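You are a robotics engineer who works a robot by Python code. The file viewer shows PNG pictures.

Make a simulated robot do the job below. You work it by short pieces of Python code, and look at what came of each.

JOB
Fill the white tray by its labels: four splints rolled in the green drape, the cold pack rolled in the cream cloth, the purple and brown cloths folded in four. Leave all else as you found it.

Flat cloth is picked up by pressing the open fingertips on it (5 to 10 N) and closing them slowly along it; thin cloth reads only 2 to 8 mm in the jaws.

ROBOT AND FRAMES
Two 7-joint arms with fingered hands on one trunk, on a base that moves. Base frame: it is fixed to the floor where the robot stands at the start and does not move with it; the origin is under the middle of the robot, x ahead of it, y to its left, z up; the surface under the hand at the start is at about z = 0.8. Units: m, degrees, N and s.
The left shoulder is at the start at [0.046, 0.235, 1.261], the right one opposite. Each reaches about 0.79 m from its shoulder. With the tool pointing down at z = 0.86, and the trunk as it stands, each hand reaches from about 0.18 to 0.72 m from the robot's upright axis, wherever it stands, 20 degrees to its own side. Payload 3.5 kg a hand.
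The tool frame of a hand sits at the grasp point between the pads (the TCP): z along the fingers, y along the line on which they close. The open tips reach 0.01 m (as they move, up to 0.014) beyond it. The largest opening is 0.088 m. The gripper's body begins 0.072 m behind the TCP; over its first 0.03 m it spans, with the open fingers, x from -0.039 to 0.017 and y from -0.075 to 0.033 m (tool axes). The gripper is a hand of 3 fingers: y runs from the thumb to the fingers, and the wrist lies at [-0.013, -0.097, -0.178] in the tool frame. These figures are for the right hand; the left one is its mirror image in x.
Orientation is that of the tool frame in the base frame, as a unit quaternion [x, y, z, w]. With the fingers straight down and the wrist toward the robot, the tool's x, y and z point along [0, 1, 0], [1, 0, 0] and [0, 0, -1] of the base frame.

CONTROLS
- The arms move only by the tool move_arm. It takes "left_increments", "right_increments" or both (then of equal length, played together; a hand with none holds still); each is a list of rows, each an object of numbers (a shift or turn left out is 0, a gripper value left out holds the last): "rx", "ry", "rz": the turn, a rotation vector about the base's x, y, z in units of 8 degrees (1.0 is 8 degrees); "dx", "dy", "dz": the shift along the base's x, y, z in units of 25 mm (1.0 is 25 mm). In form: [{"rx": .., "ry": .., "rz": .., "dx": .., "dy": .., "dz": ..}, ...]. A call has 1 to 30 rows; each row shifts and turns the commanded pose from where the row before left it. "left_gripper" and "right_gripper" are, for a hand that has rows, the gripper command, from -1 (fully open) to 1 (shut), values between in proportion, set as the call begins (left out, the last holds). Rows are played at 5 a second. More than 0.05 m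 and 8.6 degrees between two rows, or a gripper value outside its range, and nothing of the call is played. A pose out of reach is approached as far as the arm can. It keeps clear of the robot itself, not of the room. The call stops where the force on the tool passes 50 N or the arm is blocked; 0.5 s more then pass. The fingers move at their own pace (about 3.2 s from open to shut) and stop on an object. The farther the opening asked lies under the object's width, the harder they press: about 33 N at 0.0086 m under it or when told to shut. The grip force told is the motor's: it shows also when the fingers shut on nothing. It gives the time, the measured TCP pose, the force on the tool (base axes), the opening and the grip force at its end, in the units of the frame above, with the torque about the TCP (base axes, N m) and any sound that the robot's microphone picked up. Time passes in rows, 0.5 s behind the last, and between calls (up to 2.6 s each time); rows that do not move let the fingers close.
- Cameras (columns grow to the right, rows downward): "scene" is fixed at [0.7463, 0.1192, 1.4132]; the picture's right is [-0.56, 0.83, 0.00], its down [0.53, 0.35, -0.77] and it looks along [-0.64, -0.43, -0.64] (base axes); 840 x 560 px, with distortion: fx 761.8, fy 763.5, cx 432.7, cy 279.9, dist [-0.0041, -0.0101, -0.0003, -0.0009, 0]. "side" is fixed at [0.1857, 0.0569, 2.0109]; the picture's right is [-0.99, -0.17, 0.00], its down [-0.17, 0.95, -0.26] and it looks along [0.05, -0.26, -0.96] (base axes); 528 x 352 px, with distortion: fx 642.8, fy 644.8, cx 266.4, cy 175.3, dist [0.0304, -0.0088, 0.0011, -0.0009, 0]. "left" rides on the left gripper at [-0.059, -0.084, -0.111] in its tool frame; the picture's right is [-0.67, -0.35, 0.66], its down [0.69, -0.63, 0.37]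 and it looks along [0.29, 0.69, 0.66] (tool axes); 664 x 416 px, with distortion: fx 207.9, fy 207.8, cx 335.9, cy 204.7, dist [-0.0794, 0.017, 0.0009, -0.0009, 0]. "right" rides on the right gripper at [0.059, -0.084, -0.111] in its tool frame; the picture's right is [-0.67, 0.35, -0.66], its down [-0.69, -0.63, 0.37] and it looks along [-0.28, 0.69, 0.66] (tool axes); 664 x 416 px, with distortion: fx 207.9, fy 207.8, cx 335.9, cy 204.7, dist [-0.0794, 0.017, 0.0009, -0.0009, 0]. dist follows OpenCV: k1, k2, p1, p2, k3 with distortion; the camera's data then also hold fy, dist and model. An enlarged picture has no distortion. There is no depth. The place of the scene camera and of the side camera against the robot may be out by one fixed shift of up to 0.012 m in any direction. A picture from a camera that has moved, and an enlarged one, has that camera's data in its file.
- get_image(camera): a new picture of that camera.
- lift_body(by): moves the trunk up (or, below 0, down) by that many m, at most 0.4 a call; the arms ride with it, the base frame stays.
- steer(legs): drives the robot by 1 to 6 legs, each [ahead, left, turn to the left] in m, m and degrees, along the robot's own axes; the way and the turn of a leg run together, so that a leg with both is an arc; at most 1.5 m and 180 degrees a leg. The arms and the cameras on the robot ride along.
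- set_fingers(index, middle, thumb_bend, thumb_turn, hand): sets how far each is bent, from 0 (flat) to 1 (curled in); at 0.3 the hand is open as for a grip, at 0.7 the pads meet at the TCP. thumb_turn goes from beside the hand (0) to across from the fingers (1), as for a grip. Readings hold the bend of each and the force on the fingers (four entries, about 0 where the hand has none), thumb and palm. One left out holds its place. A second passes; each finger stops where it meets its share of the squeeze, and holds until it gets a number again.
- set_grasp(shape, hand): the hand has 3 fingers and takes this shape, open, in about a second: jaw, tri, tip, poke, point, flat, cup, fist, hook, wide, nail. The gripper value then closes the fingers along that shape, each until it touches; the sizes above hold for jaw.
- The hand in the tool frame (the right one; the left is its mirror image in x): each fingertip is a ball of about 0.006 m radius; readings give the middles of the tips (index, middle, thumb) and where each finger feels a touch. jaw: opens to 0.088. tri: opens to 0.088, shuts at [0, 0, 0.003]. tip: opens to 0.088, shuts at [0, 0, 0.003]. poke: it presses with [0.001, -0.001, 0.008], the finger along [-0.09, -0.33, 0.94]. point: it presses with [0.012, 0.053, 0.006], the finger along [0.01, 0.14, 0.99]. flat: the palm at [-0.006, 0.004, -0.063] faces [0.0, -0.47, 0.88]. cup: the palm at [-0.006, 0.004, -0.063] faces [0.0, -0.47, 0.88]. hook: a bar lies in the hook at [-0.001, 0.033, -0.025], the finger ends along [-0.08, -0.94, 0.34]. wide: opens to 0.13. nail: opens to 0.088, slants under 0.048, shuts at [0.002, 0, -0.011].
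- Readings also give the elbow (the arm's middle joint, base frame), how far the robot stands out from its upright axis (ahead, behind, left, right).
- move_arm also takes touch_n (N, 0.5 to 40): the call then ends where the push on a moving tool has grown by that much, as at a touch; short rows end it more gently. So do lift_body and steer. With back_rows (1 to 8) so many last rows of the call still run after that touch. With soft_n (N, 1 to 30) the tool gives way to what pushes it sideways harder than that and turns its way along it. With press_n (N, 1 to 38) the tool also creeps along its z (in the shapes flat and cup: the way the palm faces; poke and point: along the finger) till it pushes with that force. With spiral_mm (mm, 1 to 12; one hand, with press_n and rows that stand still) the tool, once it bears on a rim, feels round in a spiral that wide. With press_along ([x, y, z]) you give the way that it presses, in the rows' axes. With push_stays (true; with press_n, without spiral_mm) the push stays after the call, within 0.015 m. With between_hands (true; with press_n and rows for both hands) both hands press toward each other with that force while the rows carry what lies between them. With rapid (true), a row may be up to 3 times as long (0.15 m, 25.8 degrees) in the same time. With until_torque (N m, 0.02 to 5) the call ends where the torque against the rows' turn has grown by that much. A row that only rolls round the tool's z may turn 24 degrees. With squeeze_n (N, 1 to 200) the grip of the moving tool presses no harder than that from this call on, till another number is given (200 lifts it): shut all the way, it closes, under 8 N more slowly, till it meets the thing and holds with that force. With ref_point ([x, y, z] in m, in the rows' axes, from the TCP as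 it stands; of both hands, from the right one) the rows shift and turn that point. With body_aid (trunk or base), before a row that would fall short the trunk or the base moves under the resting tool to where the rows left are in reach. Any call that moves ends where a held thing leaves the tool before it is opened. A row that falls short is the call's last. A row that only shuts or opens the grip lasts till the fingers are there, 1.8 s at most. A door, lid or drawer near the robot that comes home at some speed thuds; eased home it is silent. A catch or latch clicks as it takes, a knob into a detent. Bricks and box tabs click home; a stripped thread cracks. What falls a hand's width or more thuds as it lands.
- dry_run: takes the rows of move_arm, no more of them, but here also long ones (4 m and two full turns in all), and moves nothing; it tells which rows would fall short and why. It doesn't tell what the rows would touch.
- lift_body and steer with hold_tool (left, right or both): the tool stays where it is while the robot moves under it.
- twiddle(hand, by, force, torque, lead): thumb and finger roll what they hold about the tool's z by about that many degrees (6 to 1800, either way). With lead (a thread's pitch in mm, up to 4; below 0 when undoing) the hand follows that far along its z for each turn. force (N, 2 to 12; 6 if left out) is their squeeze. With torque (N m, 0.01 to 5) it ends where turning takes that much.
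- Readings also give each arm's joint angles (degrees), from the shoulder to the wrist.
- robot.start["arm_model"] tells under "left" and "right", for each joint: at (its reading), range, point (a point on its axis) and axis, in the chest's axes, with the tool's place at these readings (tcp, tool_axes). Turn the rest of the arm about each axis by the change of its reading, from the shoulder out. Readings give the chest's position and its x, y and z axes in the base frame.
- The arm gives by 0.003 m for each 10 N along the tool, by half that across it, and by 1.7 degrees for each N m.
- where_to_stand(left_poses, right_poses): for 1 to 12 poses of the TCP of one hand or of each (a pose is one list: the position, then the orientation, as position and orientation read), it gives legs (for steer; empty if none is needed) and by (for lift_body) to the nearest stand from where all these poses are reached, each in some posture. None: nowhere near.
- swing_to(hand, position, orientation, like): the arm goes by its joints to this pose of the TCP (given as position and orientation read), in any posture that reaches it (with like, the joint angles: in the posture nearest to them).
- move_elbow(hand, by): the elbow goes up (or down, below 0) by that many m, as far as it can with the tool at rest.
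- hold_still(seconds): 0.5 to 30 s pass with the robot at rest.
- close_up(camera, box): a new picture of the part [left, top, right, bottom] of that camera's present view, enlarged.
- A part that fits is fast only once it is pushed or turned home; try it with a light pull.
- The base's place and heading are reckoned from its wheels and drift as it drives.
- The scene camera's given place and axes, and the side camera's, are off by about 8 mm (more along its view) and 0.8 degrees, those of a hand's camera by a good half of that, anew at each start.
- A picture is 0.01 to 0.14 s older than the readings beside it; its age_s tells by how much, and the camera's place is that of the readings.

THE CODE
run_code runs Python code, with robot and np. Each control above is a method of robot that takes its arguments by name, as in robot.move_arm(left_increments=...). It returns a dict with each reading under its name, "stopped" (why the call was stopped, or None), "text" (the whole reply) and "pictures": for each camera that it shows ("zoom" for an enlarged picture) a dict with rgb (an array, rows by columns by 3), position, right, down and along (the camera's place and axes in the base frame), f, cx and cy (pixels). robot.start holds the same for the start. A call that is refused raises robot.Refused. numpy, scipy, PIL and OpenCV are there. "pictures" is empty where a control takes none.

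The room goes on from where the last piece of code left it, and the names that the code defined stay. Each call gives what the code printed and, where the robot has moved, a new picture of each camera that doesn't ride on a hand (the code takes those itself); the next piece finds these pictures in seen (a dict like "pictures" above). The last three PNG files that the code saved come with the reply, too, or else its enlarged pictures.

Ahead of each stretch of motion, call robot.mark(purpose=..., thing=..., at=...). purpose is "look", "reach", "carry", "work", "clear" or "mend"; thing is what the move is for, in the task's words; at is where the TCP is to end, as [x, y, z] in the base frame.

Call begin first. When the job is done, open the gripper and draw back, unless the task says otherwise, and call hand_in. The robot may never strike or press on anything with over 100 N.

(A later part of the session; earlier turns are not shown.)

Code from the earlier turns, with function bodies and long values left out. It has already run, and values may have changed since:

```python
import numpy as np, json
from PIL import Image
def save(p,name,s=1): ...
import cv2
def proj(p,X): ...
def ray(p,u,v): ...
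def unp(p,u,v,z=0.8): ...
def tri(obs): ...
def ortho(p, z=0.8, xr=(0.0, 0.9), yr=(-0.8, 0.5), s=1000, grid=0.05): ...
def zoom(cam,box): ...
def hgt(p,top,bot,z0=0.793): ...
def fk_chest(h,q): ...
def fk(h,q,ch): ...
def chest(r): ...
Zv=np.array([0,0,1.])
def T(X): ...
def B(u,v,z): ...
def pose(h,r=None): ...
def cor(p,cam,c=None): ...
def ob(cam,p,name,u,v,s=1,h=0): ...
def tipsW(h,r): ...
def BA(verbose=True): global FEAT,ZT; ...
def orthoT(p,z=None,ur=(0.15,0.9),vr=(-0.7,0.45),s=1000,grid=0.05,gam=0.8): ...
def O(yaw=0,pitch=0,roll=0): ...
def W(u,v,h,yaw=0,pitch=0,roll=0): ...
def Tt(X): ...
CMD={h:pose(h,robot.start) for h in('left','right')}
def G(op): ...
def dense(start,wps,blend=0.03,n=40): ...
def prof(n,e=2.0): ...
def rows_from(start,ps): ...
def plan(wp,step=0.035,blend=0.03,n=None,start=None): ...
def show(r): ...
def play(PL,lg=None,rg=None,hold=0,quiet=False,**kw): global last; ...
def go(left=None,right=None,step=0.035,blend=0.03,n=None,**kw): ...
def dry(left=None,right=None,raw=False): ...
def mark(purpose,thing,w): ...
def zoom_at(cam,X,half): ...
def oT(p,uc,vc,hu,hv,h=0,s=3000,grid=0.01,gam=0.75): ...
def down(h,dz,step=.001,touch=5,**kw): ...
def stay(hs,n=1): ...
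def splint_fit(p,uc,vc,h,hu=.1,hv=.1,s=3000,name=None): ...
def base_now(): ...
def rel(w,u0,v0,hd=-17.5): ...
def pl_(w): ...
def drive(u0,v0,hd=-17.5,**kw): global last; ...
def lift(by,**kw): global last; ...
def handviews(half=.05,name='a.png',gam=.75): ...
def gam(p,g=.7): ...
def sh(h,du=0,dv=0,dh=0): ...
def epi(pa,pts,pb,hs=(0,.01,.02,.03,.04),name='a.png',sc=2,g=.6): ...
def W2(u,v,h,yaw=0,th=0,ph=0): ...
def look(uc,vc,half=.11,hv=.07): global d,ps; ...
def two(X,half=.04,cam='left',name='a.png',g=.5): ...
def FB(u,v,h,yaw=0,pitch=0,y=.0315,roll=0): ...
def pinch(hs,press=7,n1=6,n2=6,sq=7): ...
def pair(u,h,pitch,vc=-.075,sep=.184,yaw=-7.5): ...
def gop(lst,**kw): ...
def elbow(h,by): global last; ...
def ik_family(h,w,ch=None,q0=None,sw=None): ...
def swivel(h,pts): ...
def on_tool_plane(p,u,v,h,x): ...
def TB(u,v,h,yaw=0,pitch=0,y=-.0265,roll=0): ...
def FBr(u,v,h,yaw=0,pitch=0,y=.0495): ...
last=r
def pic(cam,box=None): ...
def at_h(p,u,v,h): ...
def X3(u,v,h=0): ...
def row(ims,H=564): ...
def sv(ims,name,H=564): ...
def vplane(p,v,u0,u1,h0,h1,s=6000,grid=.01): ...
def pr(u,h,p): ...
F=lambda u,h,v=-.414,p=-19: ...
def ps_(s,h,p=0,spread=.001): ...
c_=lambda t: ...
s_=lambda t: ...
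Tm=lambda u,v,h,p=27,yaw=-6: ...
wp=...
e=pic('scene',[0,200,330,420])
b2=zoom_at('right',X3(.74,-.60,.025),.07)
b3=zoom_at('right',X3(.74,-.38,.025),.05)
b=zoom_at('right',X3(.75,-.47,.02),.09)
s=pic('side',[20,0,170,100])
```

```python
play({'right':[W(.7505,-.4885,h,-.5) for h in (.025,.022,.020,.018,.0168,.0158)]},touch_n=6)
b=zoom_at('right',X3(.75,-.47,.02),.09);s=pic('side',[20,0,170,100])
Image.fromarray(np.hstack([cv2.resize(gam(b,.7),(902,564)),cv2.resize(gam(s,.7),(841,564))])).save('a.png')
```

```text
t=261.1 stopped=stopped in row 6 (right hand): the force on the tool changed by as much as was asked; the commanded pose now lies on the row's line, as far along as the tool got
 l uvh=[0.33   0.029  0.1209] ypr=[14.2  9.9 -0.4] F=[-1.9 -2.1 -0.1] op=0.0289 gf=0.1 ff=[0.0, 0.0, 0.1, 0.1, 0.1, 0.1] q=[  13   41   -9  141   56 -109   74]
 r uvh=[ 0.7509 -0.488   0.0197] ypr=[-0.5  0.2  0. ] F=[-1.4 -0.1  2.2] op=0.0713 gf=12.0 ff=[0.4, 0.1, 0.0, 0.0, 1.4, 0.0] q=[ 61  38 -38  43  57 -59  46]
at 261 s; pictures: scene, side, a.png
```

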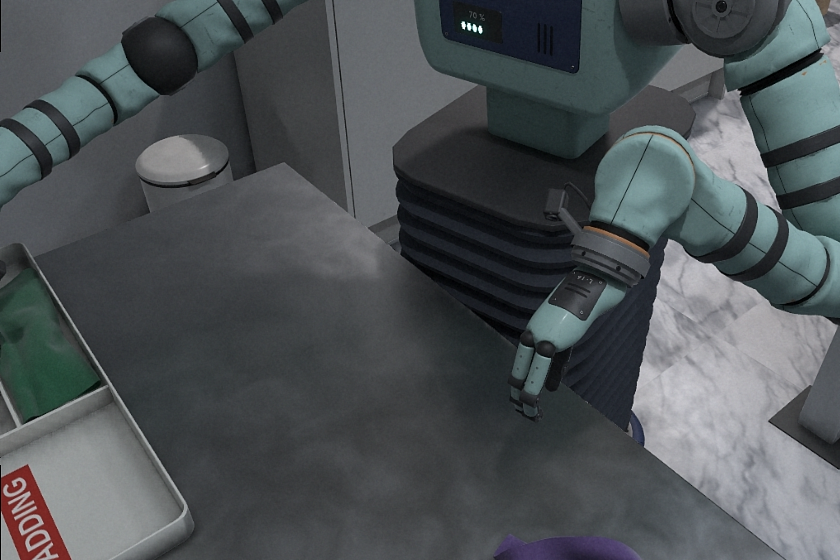

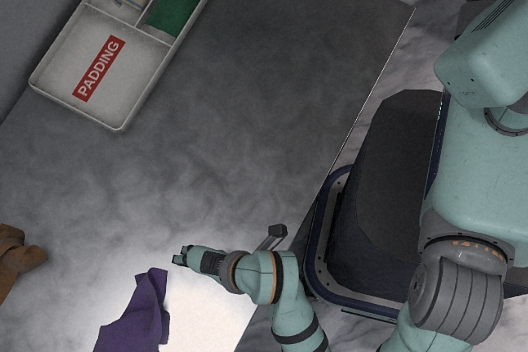

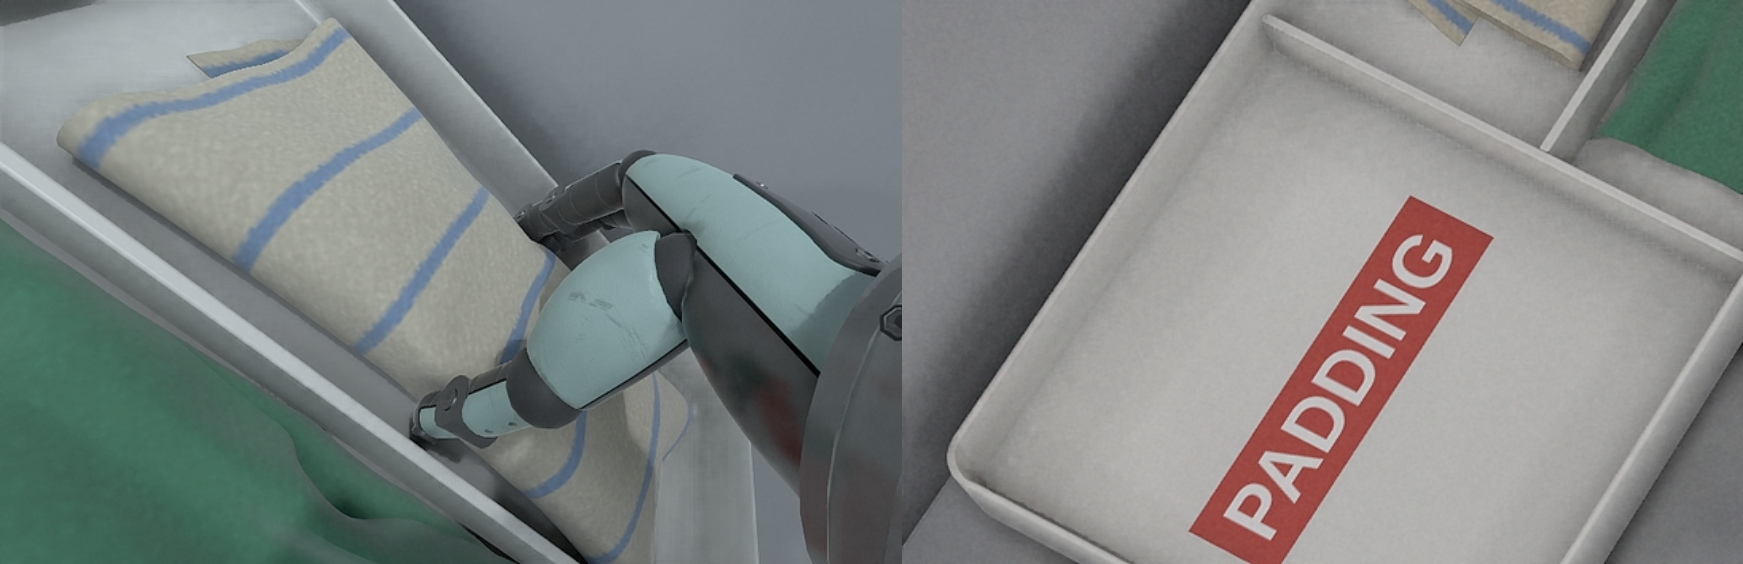

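```python
p0,r0=CMD['right']
mark('clear','cold pack rolled in the cream cloth',W(.66,-.44,.10,0,0))
play({'right':[(p0,r0)]*3+[(p0+Zv*z,r0) for z in (.004,.012,.024,.04)]},rg=G(.082))
go(right=[W(.73,-.48,.085,0),W(.66,-.44,.10,0)])
b=pic('right');Image.fromarray(gam(zoom_at('right',X3(.74,-.47,.02),.17),.7)).resize((1328,832),Image.BICUBIC).save('a.png')
Image.fromarray(oT(zoom_at('right',X3(.74,-.47,.02),.2),.72,-.47,.13,.2,0.02,s=2500,grid=.02)).save('b.png')
```

```text
t=263.5 stopped=None
 l uvh=[0.3301 0.0291 0.1208] ypr=[14.2  9.8 -0.3] F=[-1.7 -2.3  0.5] op=0.0289 gf=0.1 ff=[0.1, 0.0, 0.0, 0.0, 0.1, 0.0] q=[  13   41   -9  141   56 -109   74]
 r uvh=[ 0.75   -0.4882  0.0587] ypr=[-0.5  0.1 -0.1] F=[-0.2 -0.2 -1.7] op=0.0799 gf=0.1 ff=[0.0, 0.0, 0.0, 0.1, 0.1, 0.1] q=[ 61  42 -36  50  59 -66  50]
t=265.4 stopped=None
 l uvh=[0.33   0.029  0.1209] ypr=[14.2  9.8 -0.3] F=[-1.7 -2.2  0.5] op=0.0289 gf=0.1 ff=[0.1, 0.0, 0.1, 0.1, 0.0, 0.1] q=[  13   41   -9  141   56 -109   74]
 r uvh=[ 0.6609 -0.4397  0.0997] ypr=[ 0.  -0.1  0.1] F=[ 0.  -0.1 -0.6] op=0.0797 gf=0.0 ff=[0.0, 0.1, 0.0, 0.1, 0.0, 0.0] q=[ 52  48 -34  86  62 -90  77]
at 265 s; pictures: scene, side, a.png, b.png
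```

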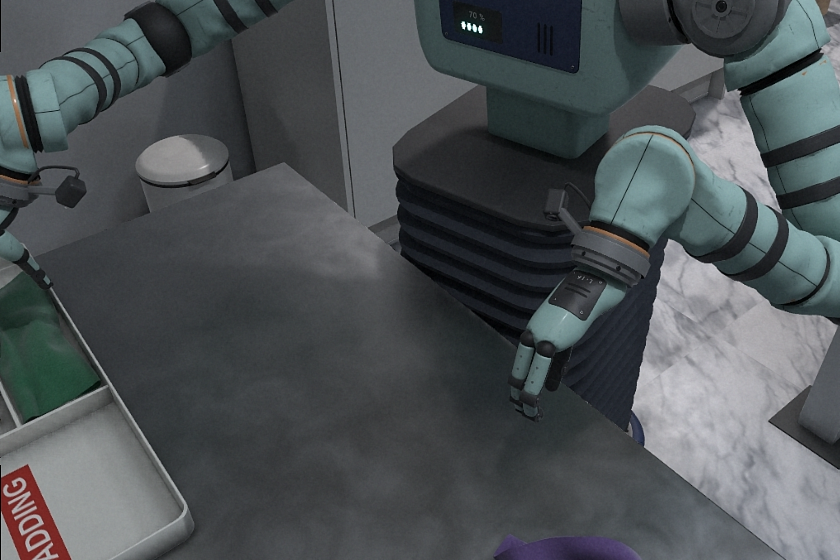

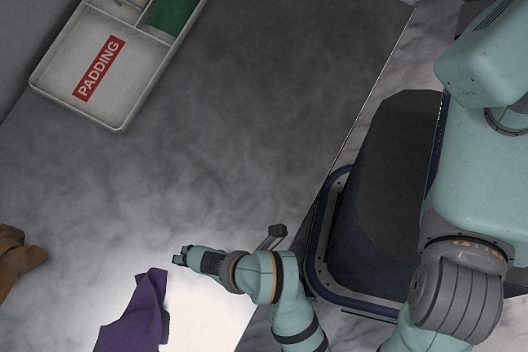

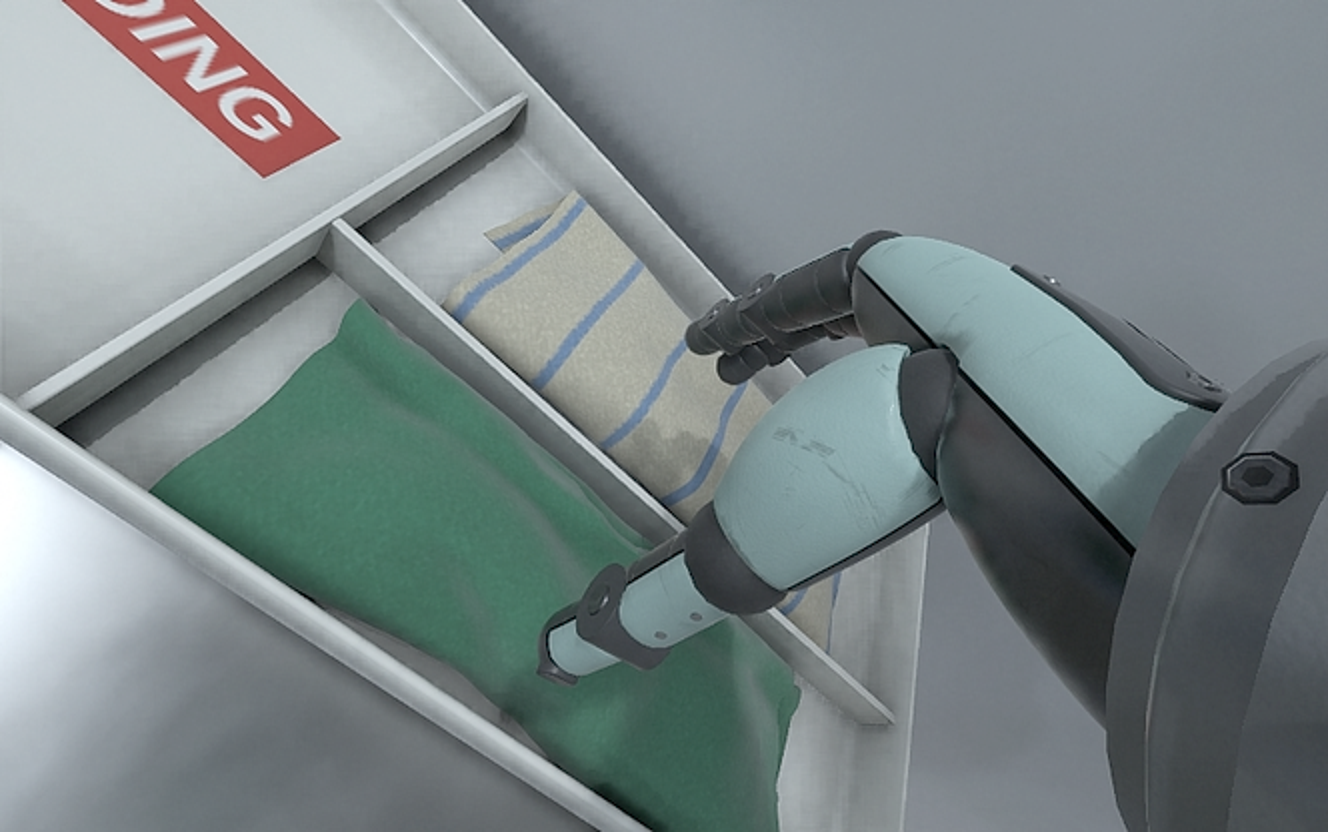

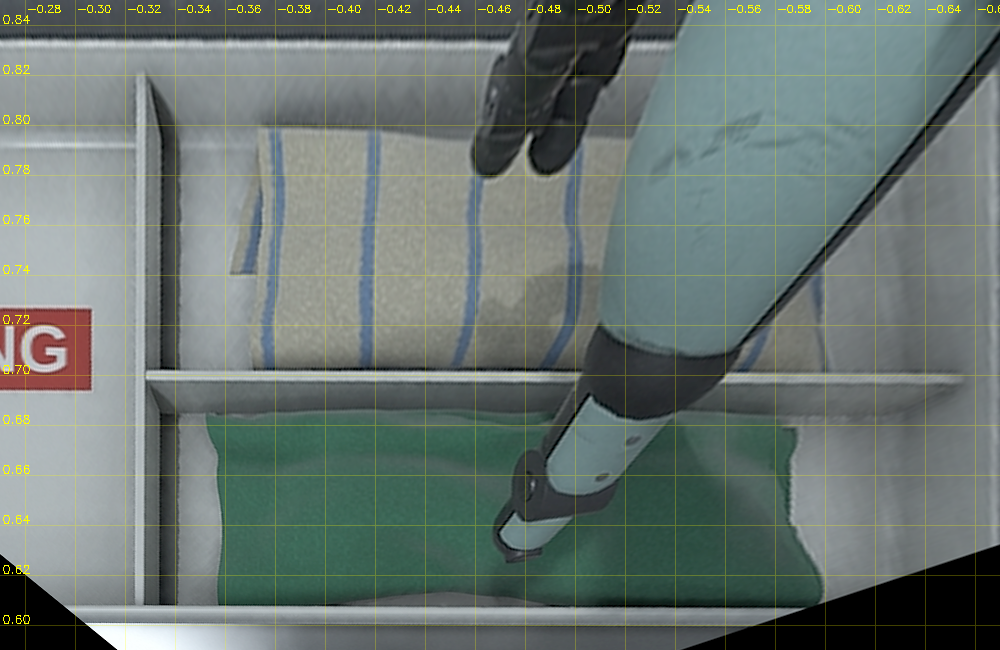

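```python
a=pic('left');Image.fromarray(gam(a,.7)).resize((1328,832),Image.BICUBIC).save('a.png')
s=pic('side',[60,250,213,352]);s2=pic('side',[0,205,150,305])
Image.fromarray(np.hstack([gam(s,.55),gam(s2,.55)])).resize((1900,637),Image.BICUBIC).save('b.png')
b=pic('right');Image.fromarray(gam(b,.7)).resize((1328,832),Image.BICUBIC).save('c.png')
```

```text
at 265 s; pictures: a.png, b.png, c.png
```

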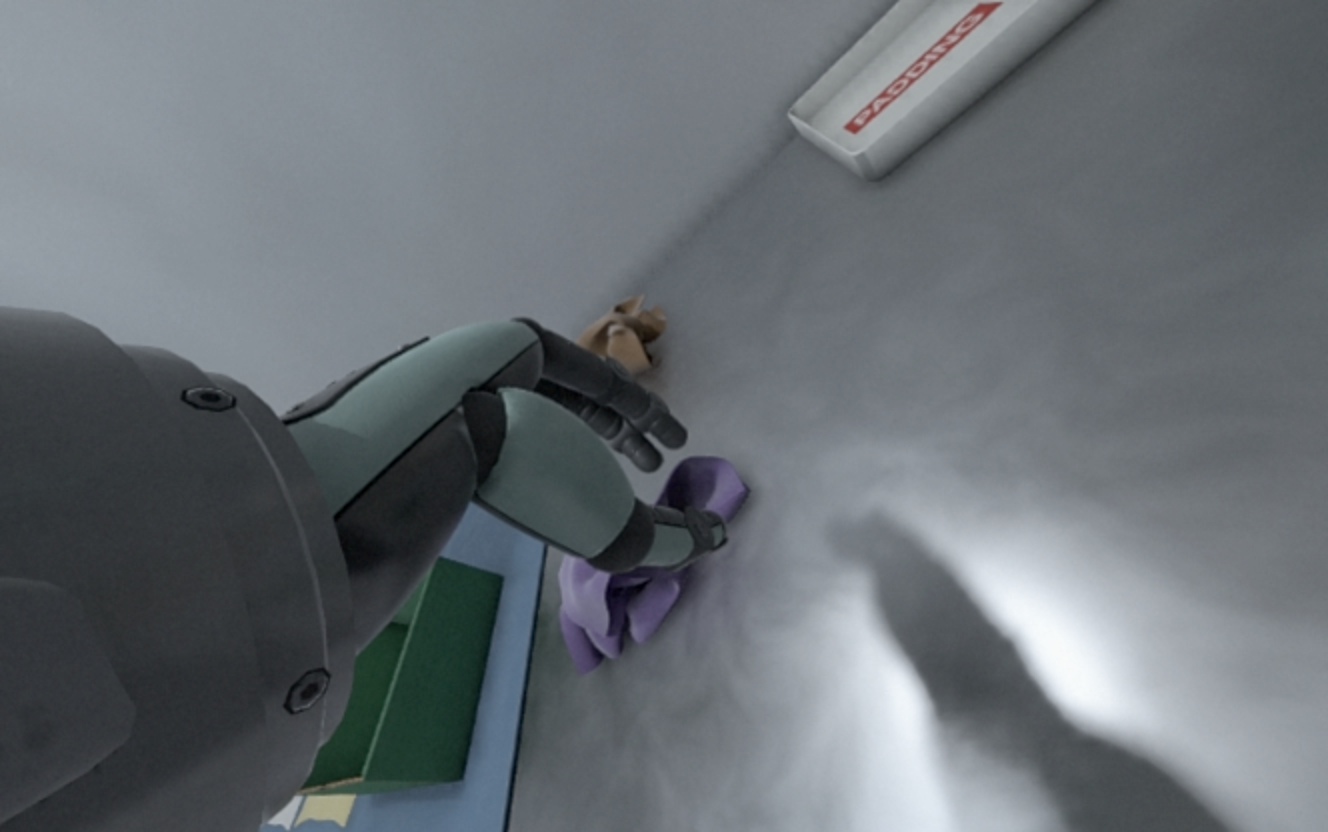

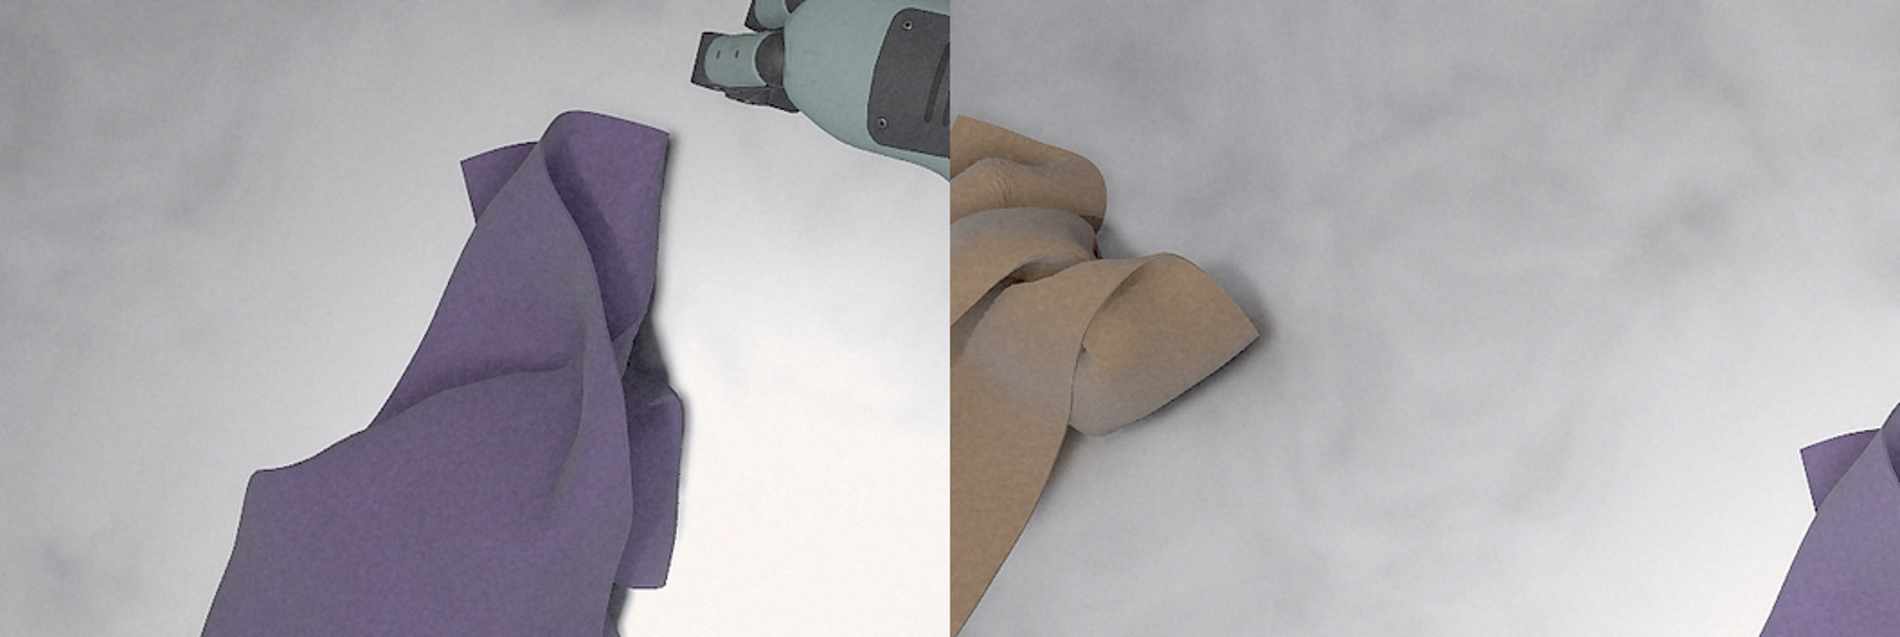

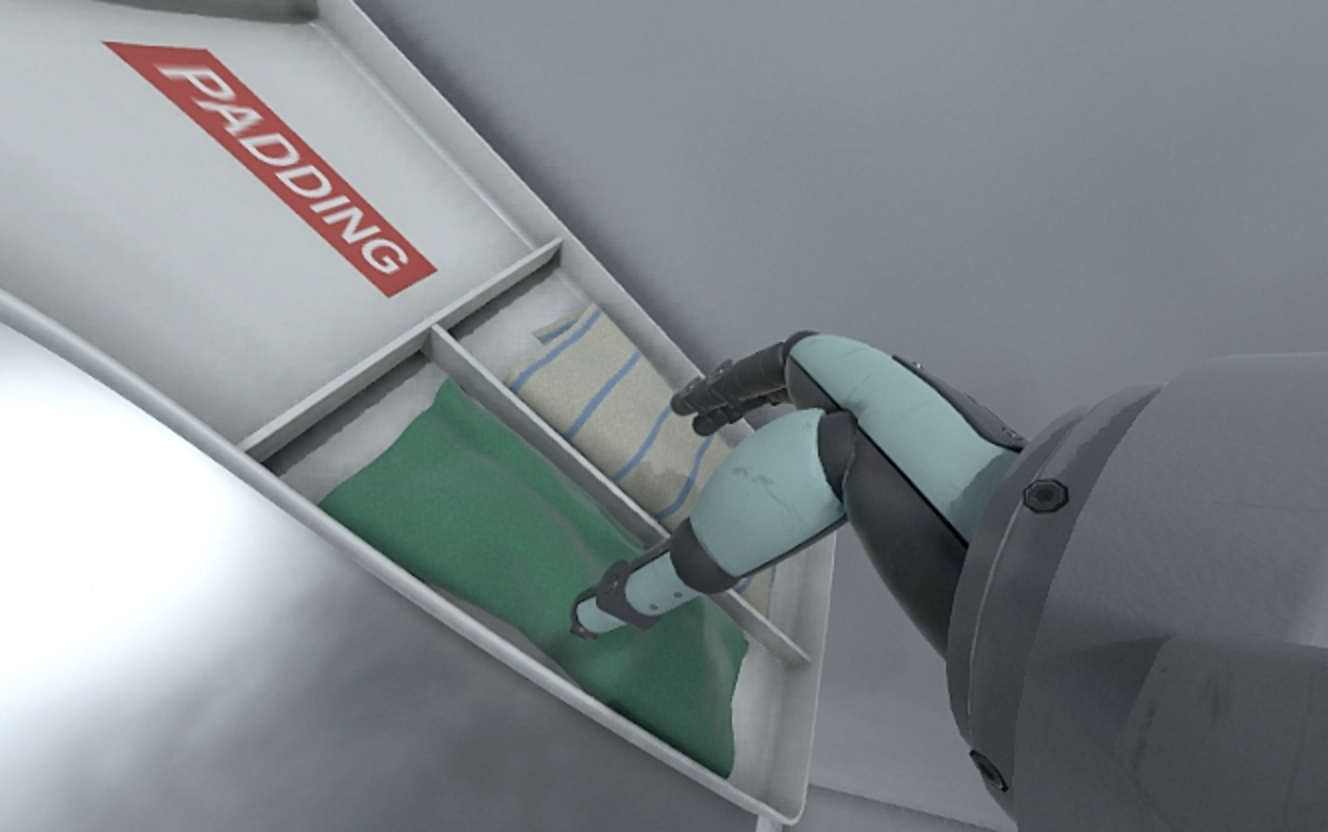

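```python
a=pic('left')
Image.fromarray(oT(a,.42,.32,.42,.42,0.0,s=1100,grid=.05)).save('a.png')
for nm,px in dict(box_far_bottom=(502,575),box_near_bottom=(462,780),box_far_top=(440,559),box_near_top=(365,780)).items():
    print(nm,[at_h(a,px[0]/2,px[1]/2,h).round(3) for h in (0,.03,.06,.09)])
```

```text
box_far_bottom [array([0.467, 0.428, 0.   ]), array([0.436, 0.361, 0.03 ]), array([0.405, 0.294, 0.06 ]), array([0.374, 0.228, 0.09 ])]
box_near_bottom [array([0.271, 0.428, 0.   ]), array([0.268, 0.361, 0.03 ]), array([0.264, 0.295, 0.06 ]), array([0.26 , 0.228, 0.09 ])]
box_far_top [array([0.584, 0.688, 0.   ]), array([0.537, 0.585, 0.03 ]), array([0.49 , 0.482, 0.06 ]), array([0.442, 0.379, 0.09 ])]
box_near_top [array([0.288, 0.719, 0.   ]), array([0.282, 0.612, 0.03 ]), array([0.276, 0.504, 0.06 ]), array([0.27 , 0.397, 0.09 ])]
at 265 s; pictures: a.png
```

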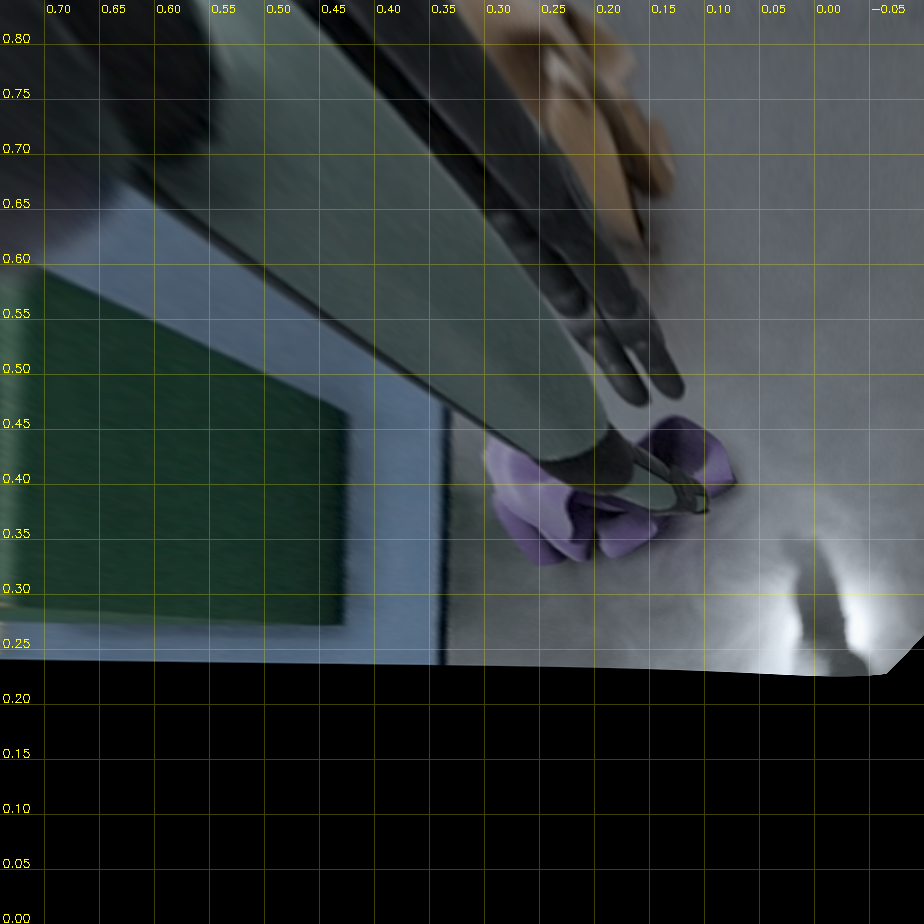

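```python
wr=rel(W(.42,-.13,.07,25,0),-.025,-.12,-17.5)
print(Tt(wr[0]).round(3))
mark('reach','purple cloth',W(.42,-.13,.15,25,0))
go(right=[W(.56,-.33,.09,15,0),wr],rg=G(.03))
lift(.08)
drive(-.025,-.12,-17.5)
handviews(.3,'a.png',.7)
```

```text
[ 0.418 -0.213  0.07 ]
t=268.7 stopped=None
 l uvh=[0.3298 0.0297 0.1207] ypr=[14.2  9.7 -0.4] F=[-1.6 -2.3  0.6] op=0.0289 gf=0.0 ff=[0.1, 0.0, 0.0, 0.1, 0.0, 0.0] q=[  13   41   -9  141   55 -109   74]
 r uvh=[ 0.4181 -0.2134  0.0701] ypr=[39.5 -0.1 -0.2] F=[-1.5  0.5  0.4] op=0.0308 gf=0.2 ff=[0.1, 0.1, 0.0, 0.0, 0.0, 0.0] q=[  51   30  -53  116   58 -102   83]
t=270.2 stopped=None
 l uvh=[0.33   0.0296 0.1999] ypr=[14.2  9.7 -0.4] F=[ 0.  -3.1  1.3] op=0.0289 gf=0.0 ff=[0.1, 0.0, 0.1, 0.0, 0.0, 0.0] q=[  13   42  -13  136   54 -106   73]
 r uvh=[ 0.4183 -0.2139  0.1492] ypr=[39.5  0.1  0.1] F=[-0.9  0.6  0.7] op=0.0308 gf=0.0 ff=[0.0, 0.1, 0.1, 0.0, 0.1, 0.0] q=[  44   25  -48  110   56 -101   74]
[-0.1215, -0.2809, 1.2439] [[0.9972, -0.0544, -0.0519], [0.0544, 0.9985, -0.0007], [0.0519, -0.0021, 0.9986]] [-0.319, 0.135] [0.022, 0.145, 1.024] [0.125, -0.612, 1.046]
t=272.3 stopped=None
 l uvh=[0.3987 0.1197 0.2001] ypr=[-0.7  9.9 -0.5] F=[-2.  -3.9  1. ] op=0.0289 gf=0.0 ff=[0.0, 0.0, 0.0, 0.1, 0.1, 0.1] q=[  13   42  -12  136   54 -106   73]
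 r uvh=[ 0.4213 -0.1382  0.1496] ypr=[24.5  0.1 -0.1] F=[-0.3 -0.6 -0.3] op=0.0308 gf=0.0 ff=[0.1, 0.1, 0.2, 0.0, 0.0, 0.0] q=[  44   25  -48  110   55 -101   74]
base [-0.022 -0.126  0.   ] -17.8 [0.5, 0.26, 0.51, 0.38]
at 272 s; pictures: scene, side, a.png
```

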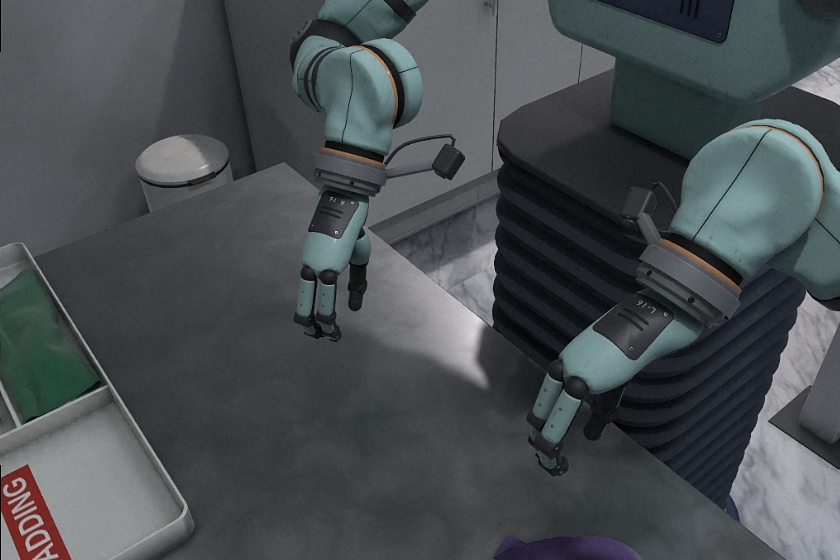

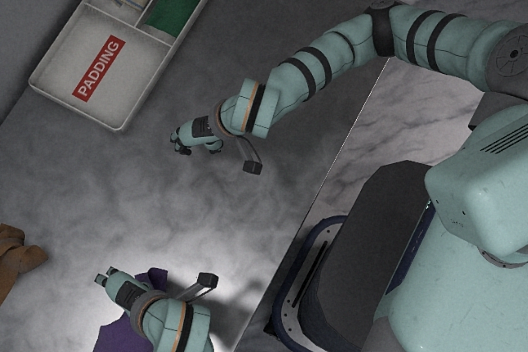

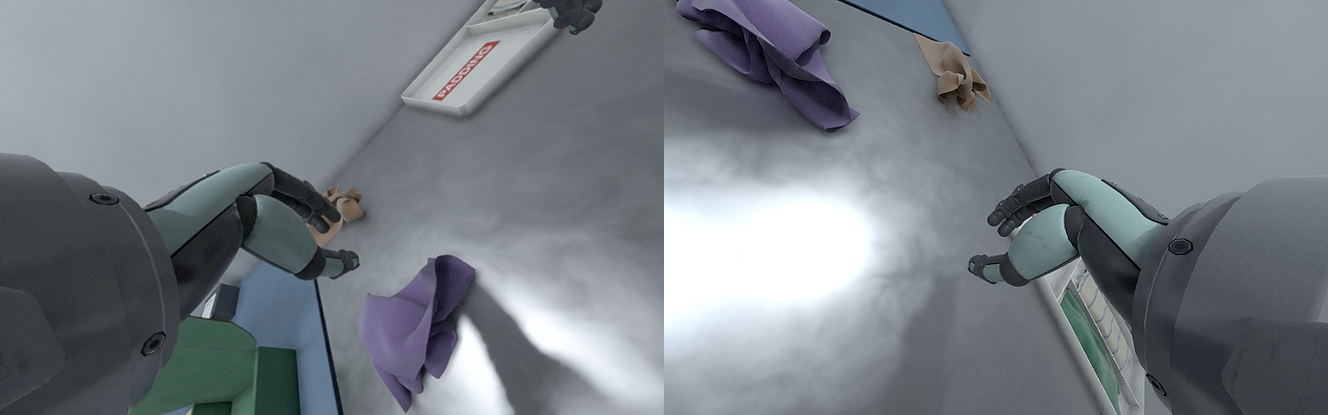

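```python
a=pic('left',[335,240,525,416]);b=pic('right',[0,0,225,141])
def big(p,g=.55,k=2.4): 
    im=gam(p,g);return cv2.resize(im,None,fx=k,fy=k,interpolation=cv2.INTER_CUBIC)
Image.fromarray(big(a)).save('a.png');Image.fromarray(big(b)).save('b.png')
Image.fromarray(np.hstack([oT(a,.39,.18,.11,.13,0.01,s=3200,grid=.02,gam=.55),oT(b,.39,.18,.11,.13,0.01,s=3200,grid=.02,gam=.55)])).save('c.png')
```

```text
at 272 s; pictures: a.png, b.png, c.png
```

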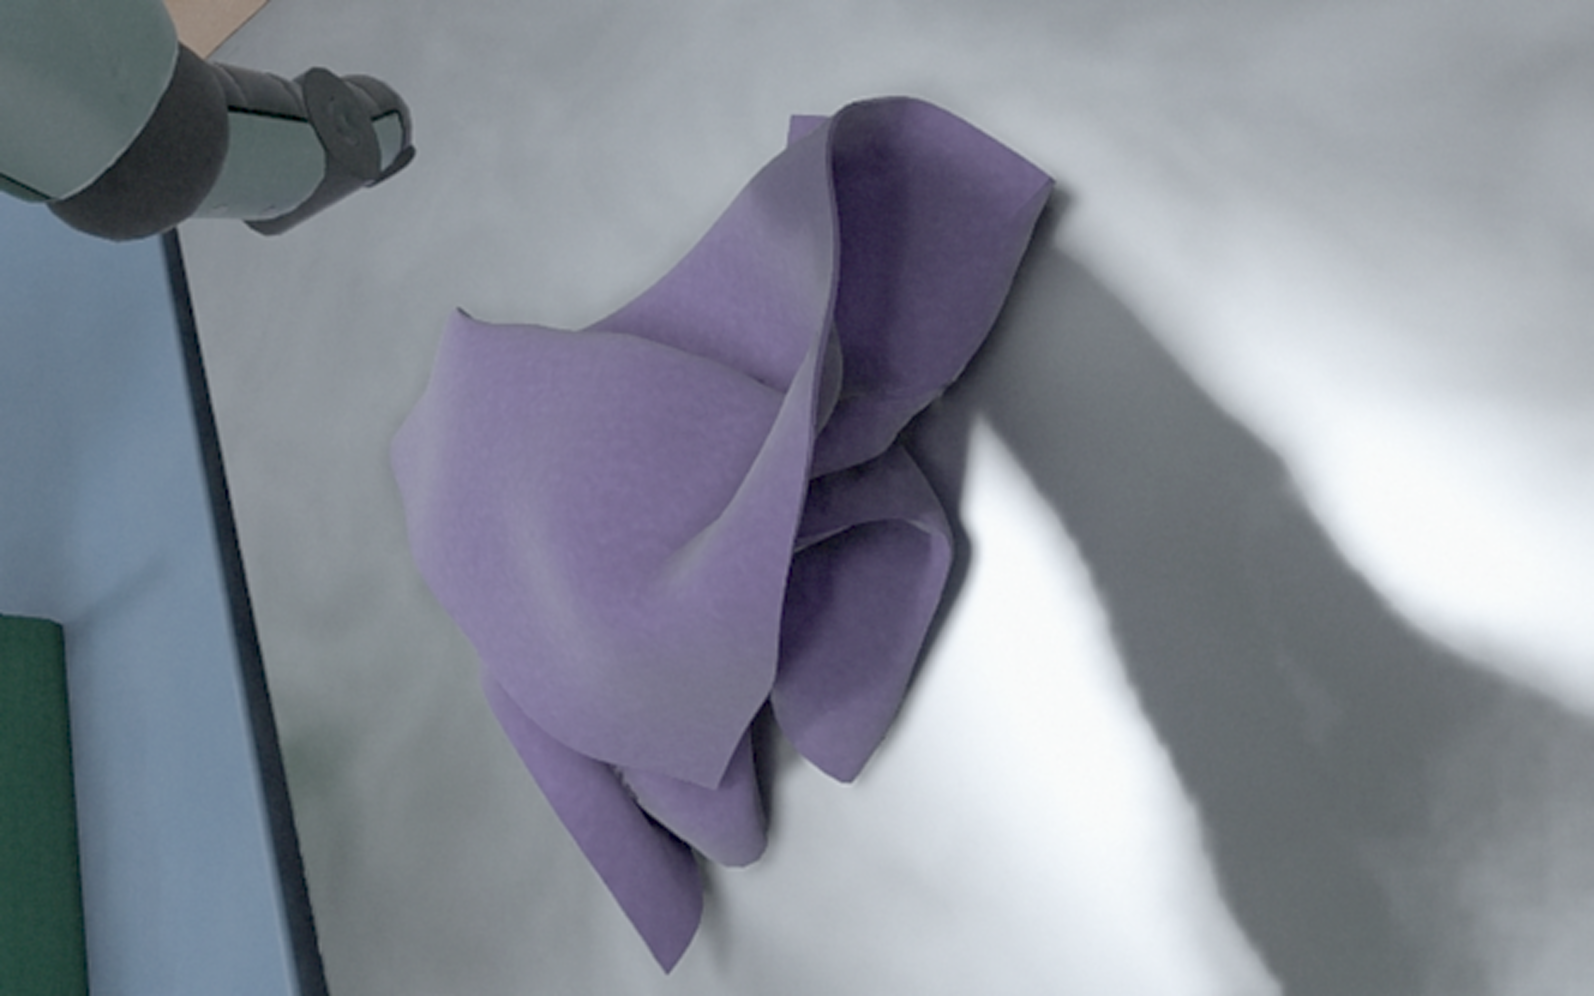

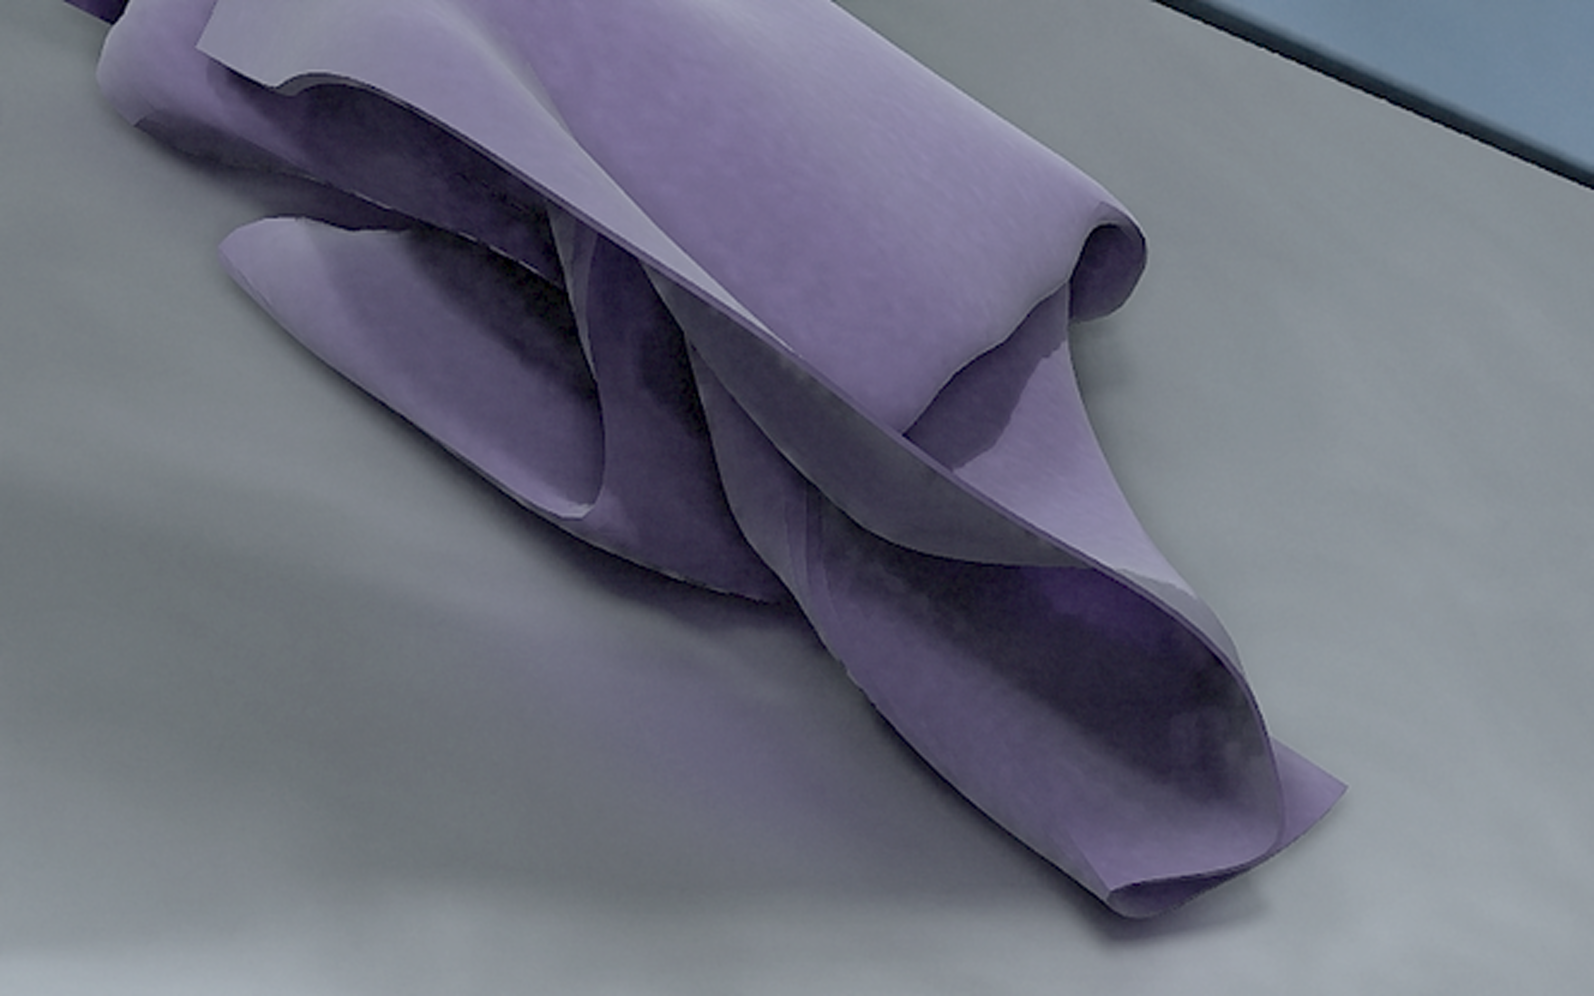

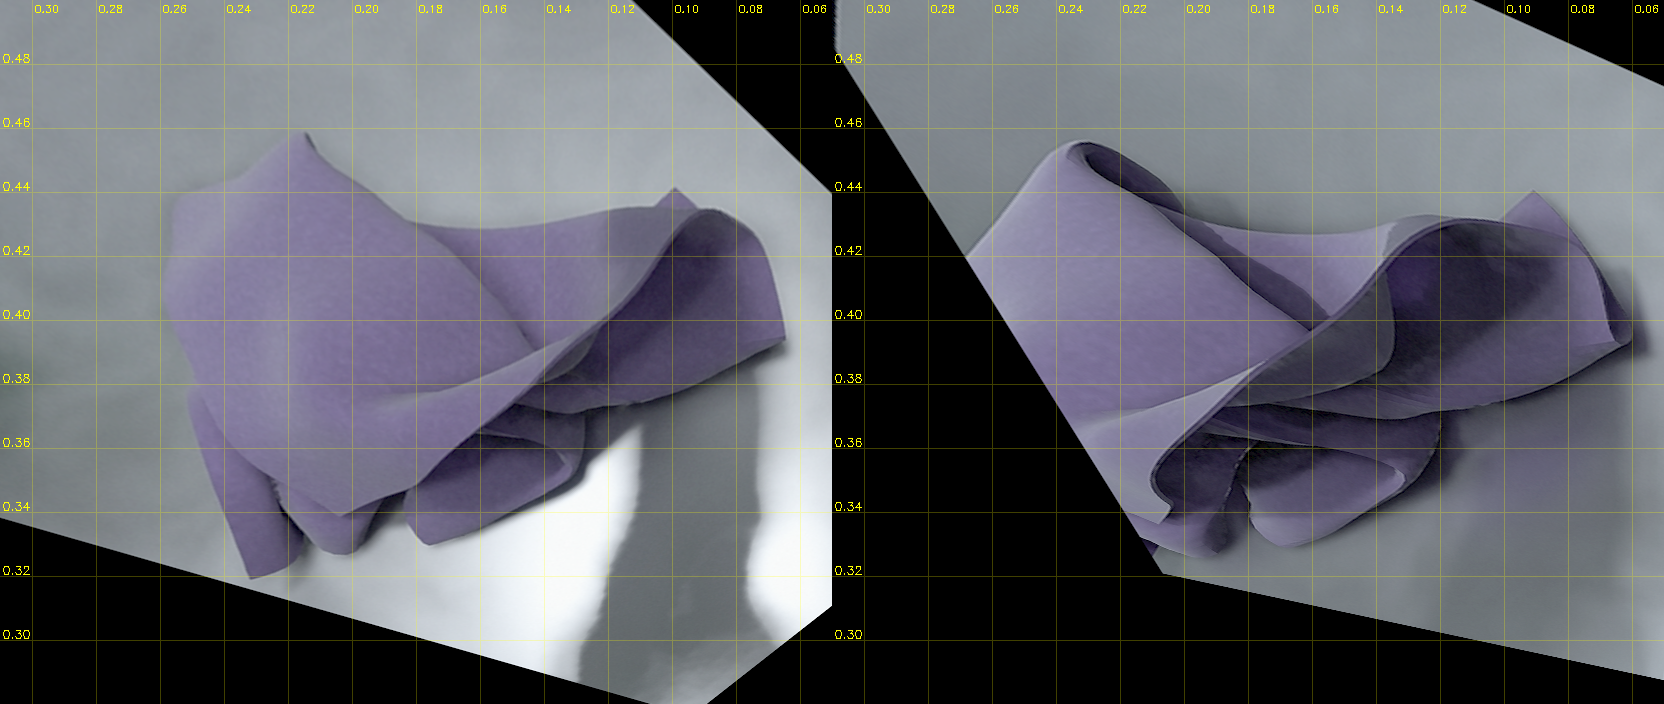

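```python
k=2.4
def tr(nm,pa,pb,A_=None,B_=None,k=2.4):
    X,res=tri([(A_ or a,pa[0]/k,pa[1]/k),(B_ or b,pb[0]/k,pb[1]/k)]);print(nm,Tt(X).round(4),res);return X
tr('A',(718,787),(197,45));tr('B',(790,116),(1347,787));tr('fold',(1052,181),(1108,892));tr('lobe3',(848,782),(220,250));tr('lobe2',(745,866),(100,75));tr('pt',(460,308),(1110,205))
# edge points along the top edge: intersect with the curve in the right picture
cur=np.array([(197,45),(245,72),(290,92),(310,78),(350,80),(420,112),(520,180),(600,235),(700,295),(800,360),(900,430),(1000,505),(1100,570),(1200,635),(1250,700),(1280,800)],float)
cs=np.vstack([np.linspace(cur[i],cur[i+1],20) for i in range(len(cur)-1)])
for pa in [(735,750),(752,717),(770,690),(778,650),(785,600),(795,540),(812,450),(830,330)]:
    o=[tri([(a,pa[0]/k,pa[1]/k),(b,c[0]/k,c[1]/k)]) for c in cs];i=np.argmin([x[1][0] for x in o]);print(pa,cs[i].round(),Tt(o[i][0]).round(4),o[i][1])
```

```text
A [0.3368 0.1995 0.0172] [0.0007 0.0007]
B [ 0.4471  0.1011 -0.0025] [0.0005 0.0005]
fold [0.3937 0.0651 0.0102] [0.0004 0.0004]
lobe3 [0.3304 0.1797 0.0014] [0.0005 0.0005]
lobe2 [3.273e-01 2.099e-01 2.000e-04] [0.0005 0.0005]
pt [0.4395 0.1985 0.038 ] [0.0017 0.0017]
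(735, 750) [262.  79.] [0.3402 0.1904 0.0215] [0. 0.]
(752, 717) [292.  91.] [0.3419 0.1805 0.0289] [0. 0.]
(770, 690) [302.  84.] [0.3422 0.1705 0.038 ] [0. 0.]
(778, 650) [339.  79.] [0.3447 0.1616 0.0471] [0. 0.]
(785, 600) [409. 107.] [0.3491 0.1535 0.0522] [0. 0.]
(795, 540) [509. 173.] [0.3554 0.1454 0.0531] [0.0001 0.0001]
(812, 450) [658. 270.] [0.3651 0.1325 0.0547] [0. 0.]
(830, 330) [858. 401.] [0.3796 0.1156 0.0552] [0. 0.]
at 272 s; pictures: none, as the robot has not moved
```

```python
Tq=lambda u,v,h,p=38,yaw=9,y=-.0215: FB(u,v,h,yaw,p,y)
wl=[Tq(.33,.155,.11,27,5),Tq(.312,.172,.05),Tq(.322,.174,.027),Tq(.331,.1755,.0225)]
dry(left=wl+[Tq(.347,.178,.022)])
mark('reach','purple cloth',Tq(.347,.178,.022))
go(left=wl,blend=.015,step=.025,lg=G(.03))
print([Tt(x).round(4) for x in tipsW('left',last)],Tt(np.array(last['left_elbow'])).round(3))
a=zoom_at('left',X3(.345,.18,.03),.04);b=zoom_at('right',X3(.35,.18,.03),.05)
Image.fromarray(np.hstack([big(a,.55,1.4),big(b,.55,1.4)])).save('a.png')
```

```text
every row is in reach
left fingertips at the last pose, as now bent (base frame): [[0.415, 0.066, 0.849], [0.417, 0.081, 0.85], [0.382, 0.076, 0.824]]
t=274.7 stopped=None
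 l uvh=[0.3458 0.1758 0.039 ] ypr=[ 9.1 37.8  0.1] F=[-0.4 -2.4  0.7] op=0.0289 gf=0.1 ff=[0.0, 0.0, 0.0, 0.0, 0.0, 0.0] q=[-24  24 -14 115 -46 -29  82]
 r uvh=[ 0.4211 -0.14    0.1502] ypr=[24.5  0.2 -0. ] F=[-0.7  0.7 -0.8] op=0.0308 gf=0.1 ff=[0.0, 0.0, 0.0, 0.1, 0.0, 0.1] q=[  44   25  -48  110   55 -101   74]
[array([0.3652, 0.174 , 0.0487]), array([0.3626, 0.1885, 0.0488]), array([0.3316, 0.1736, 0.0229])] [-0.113  0.225  0.185]
at 275 s; pictures: scene, side, a.png
```

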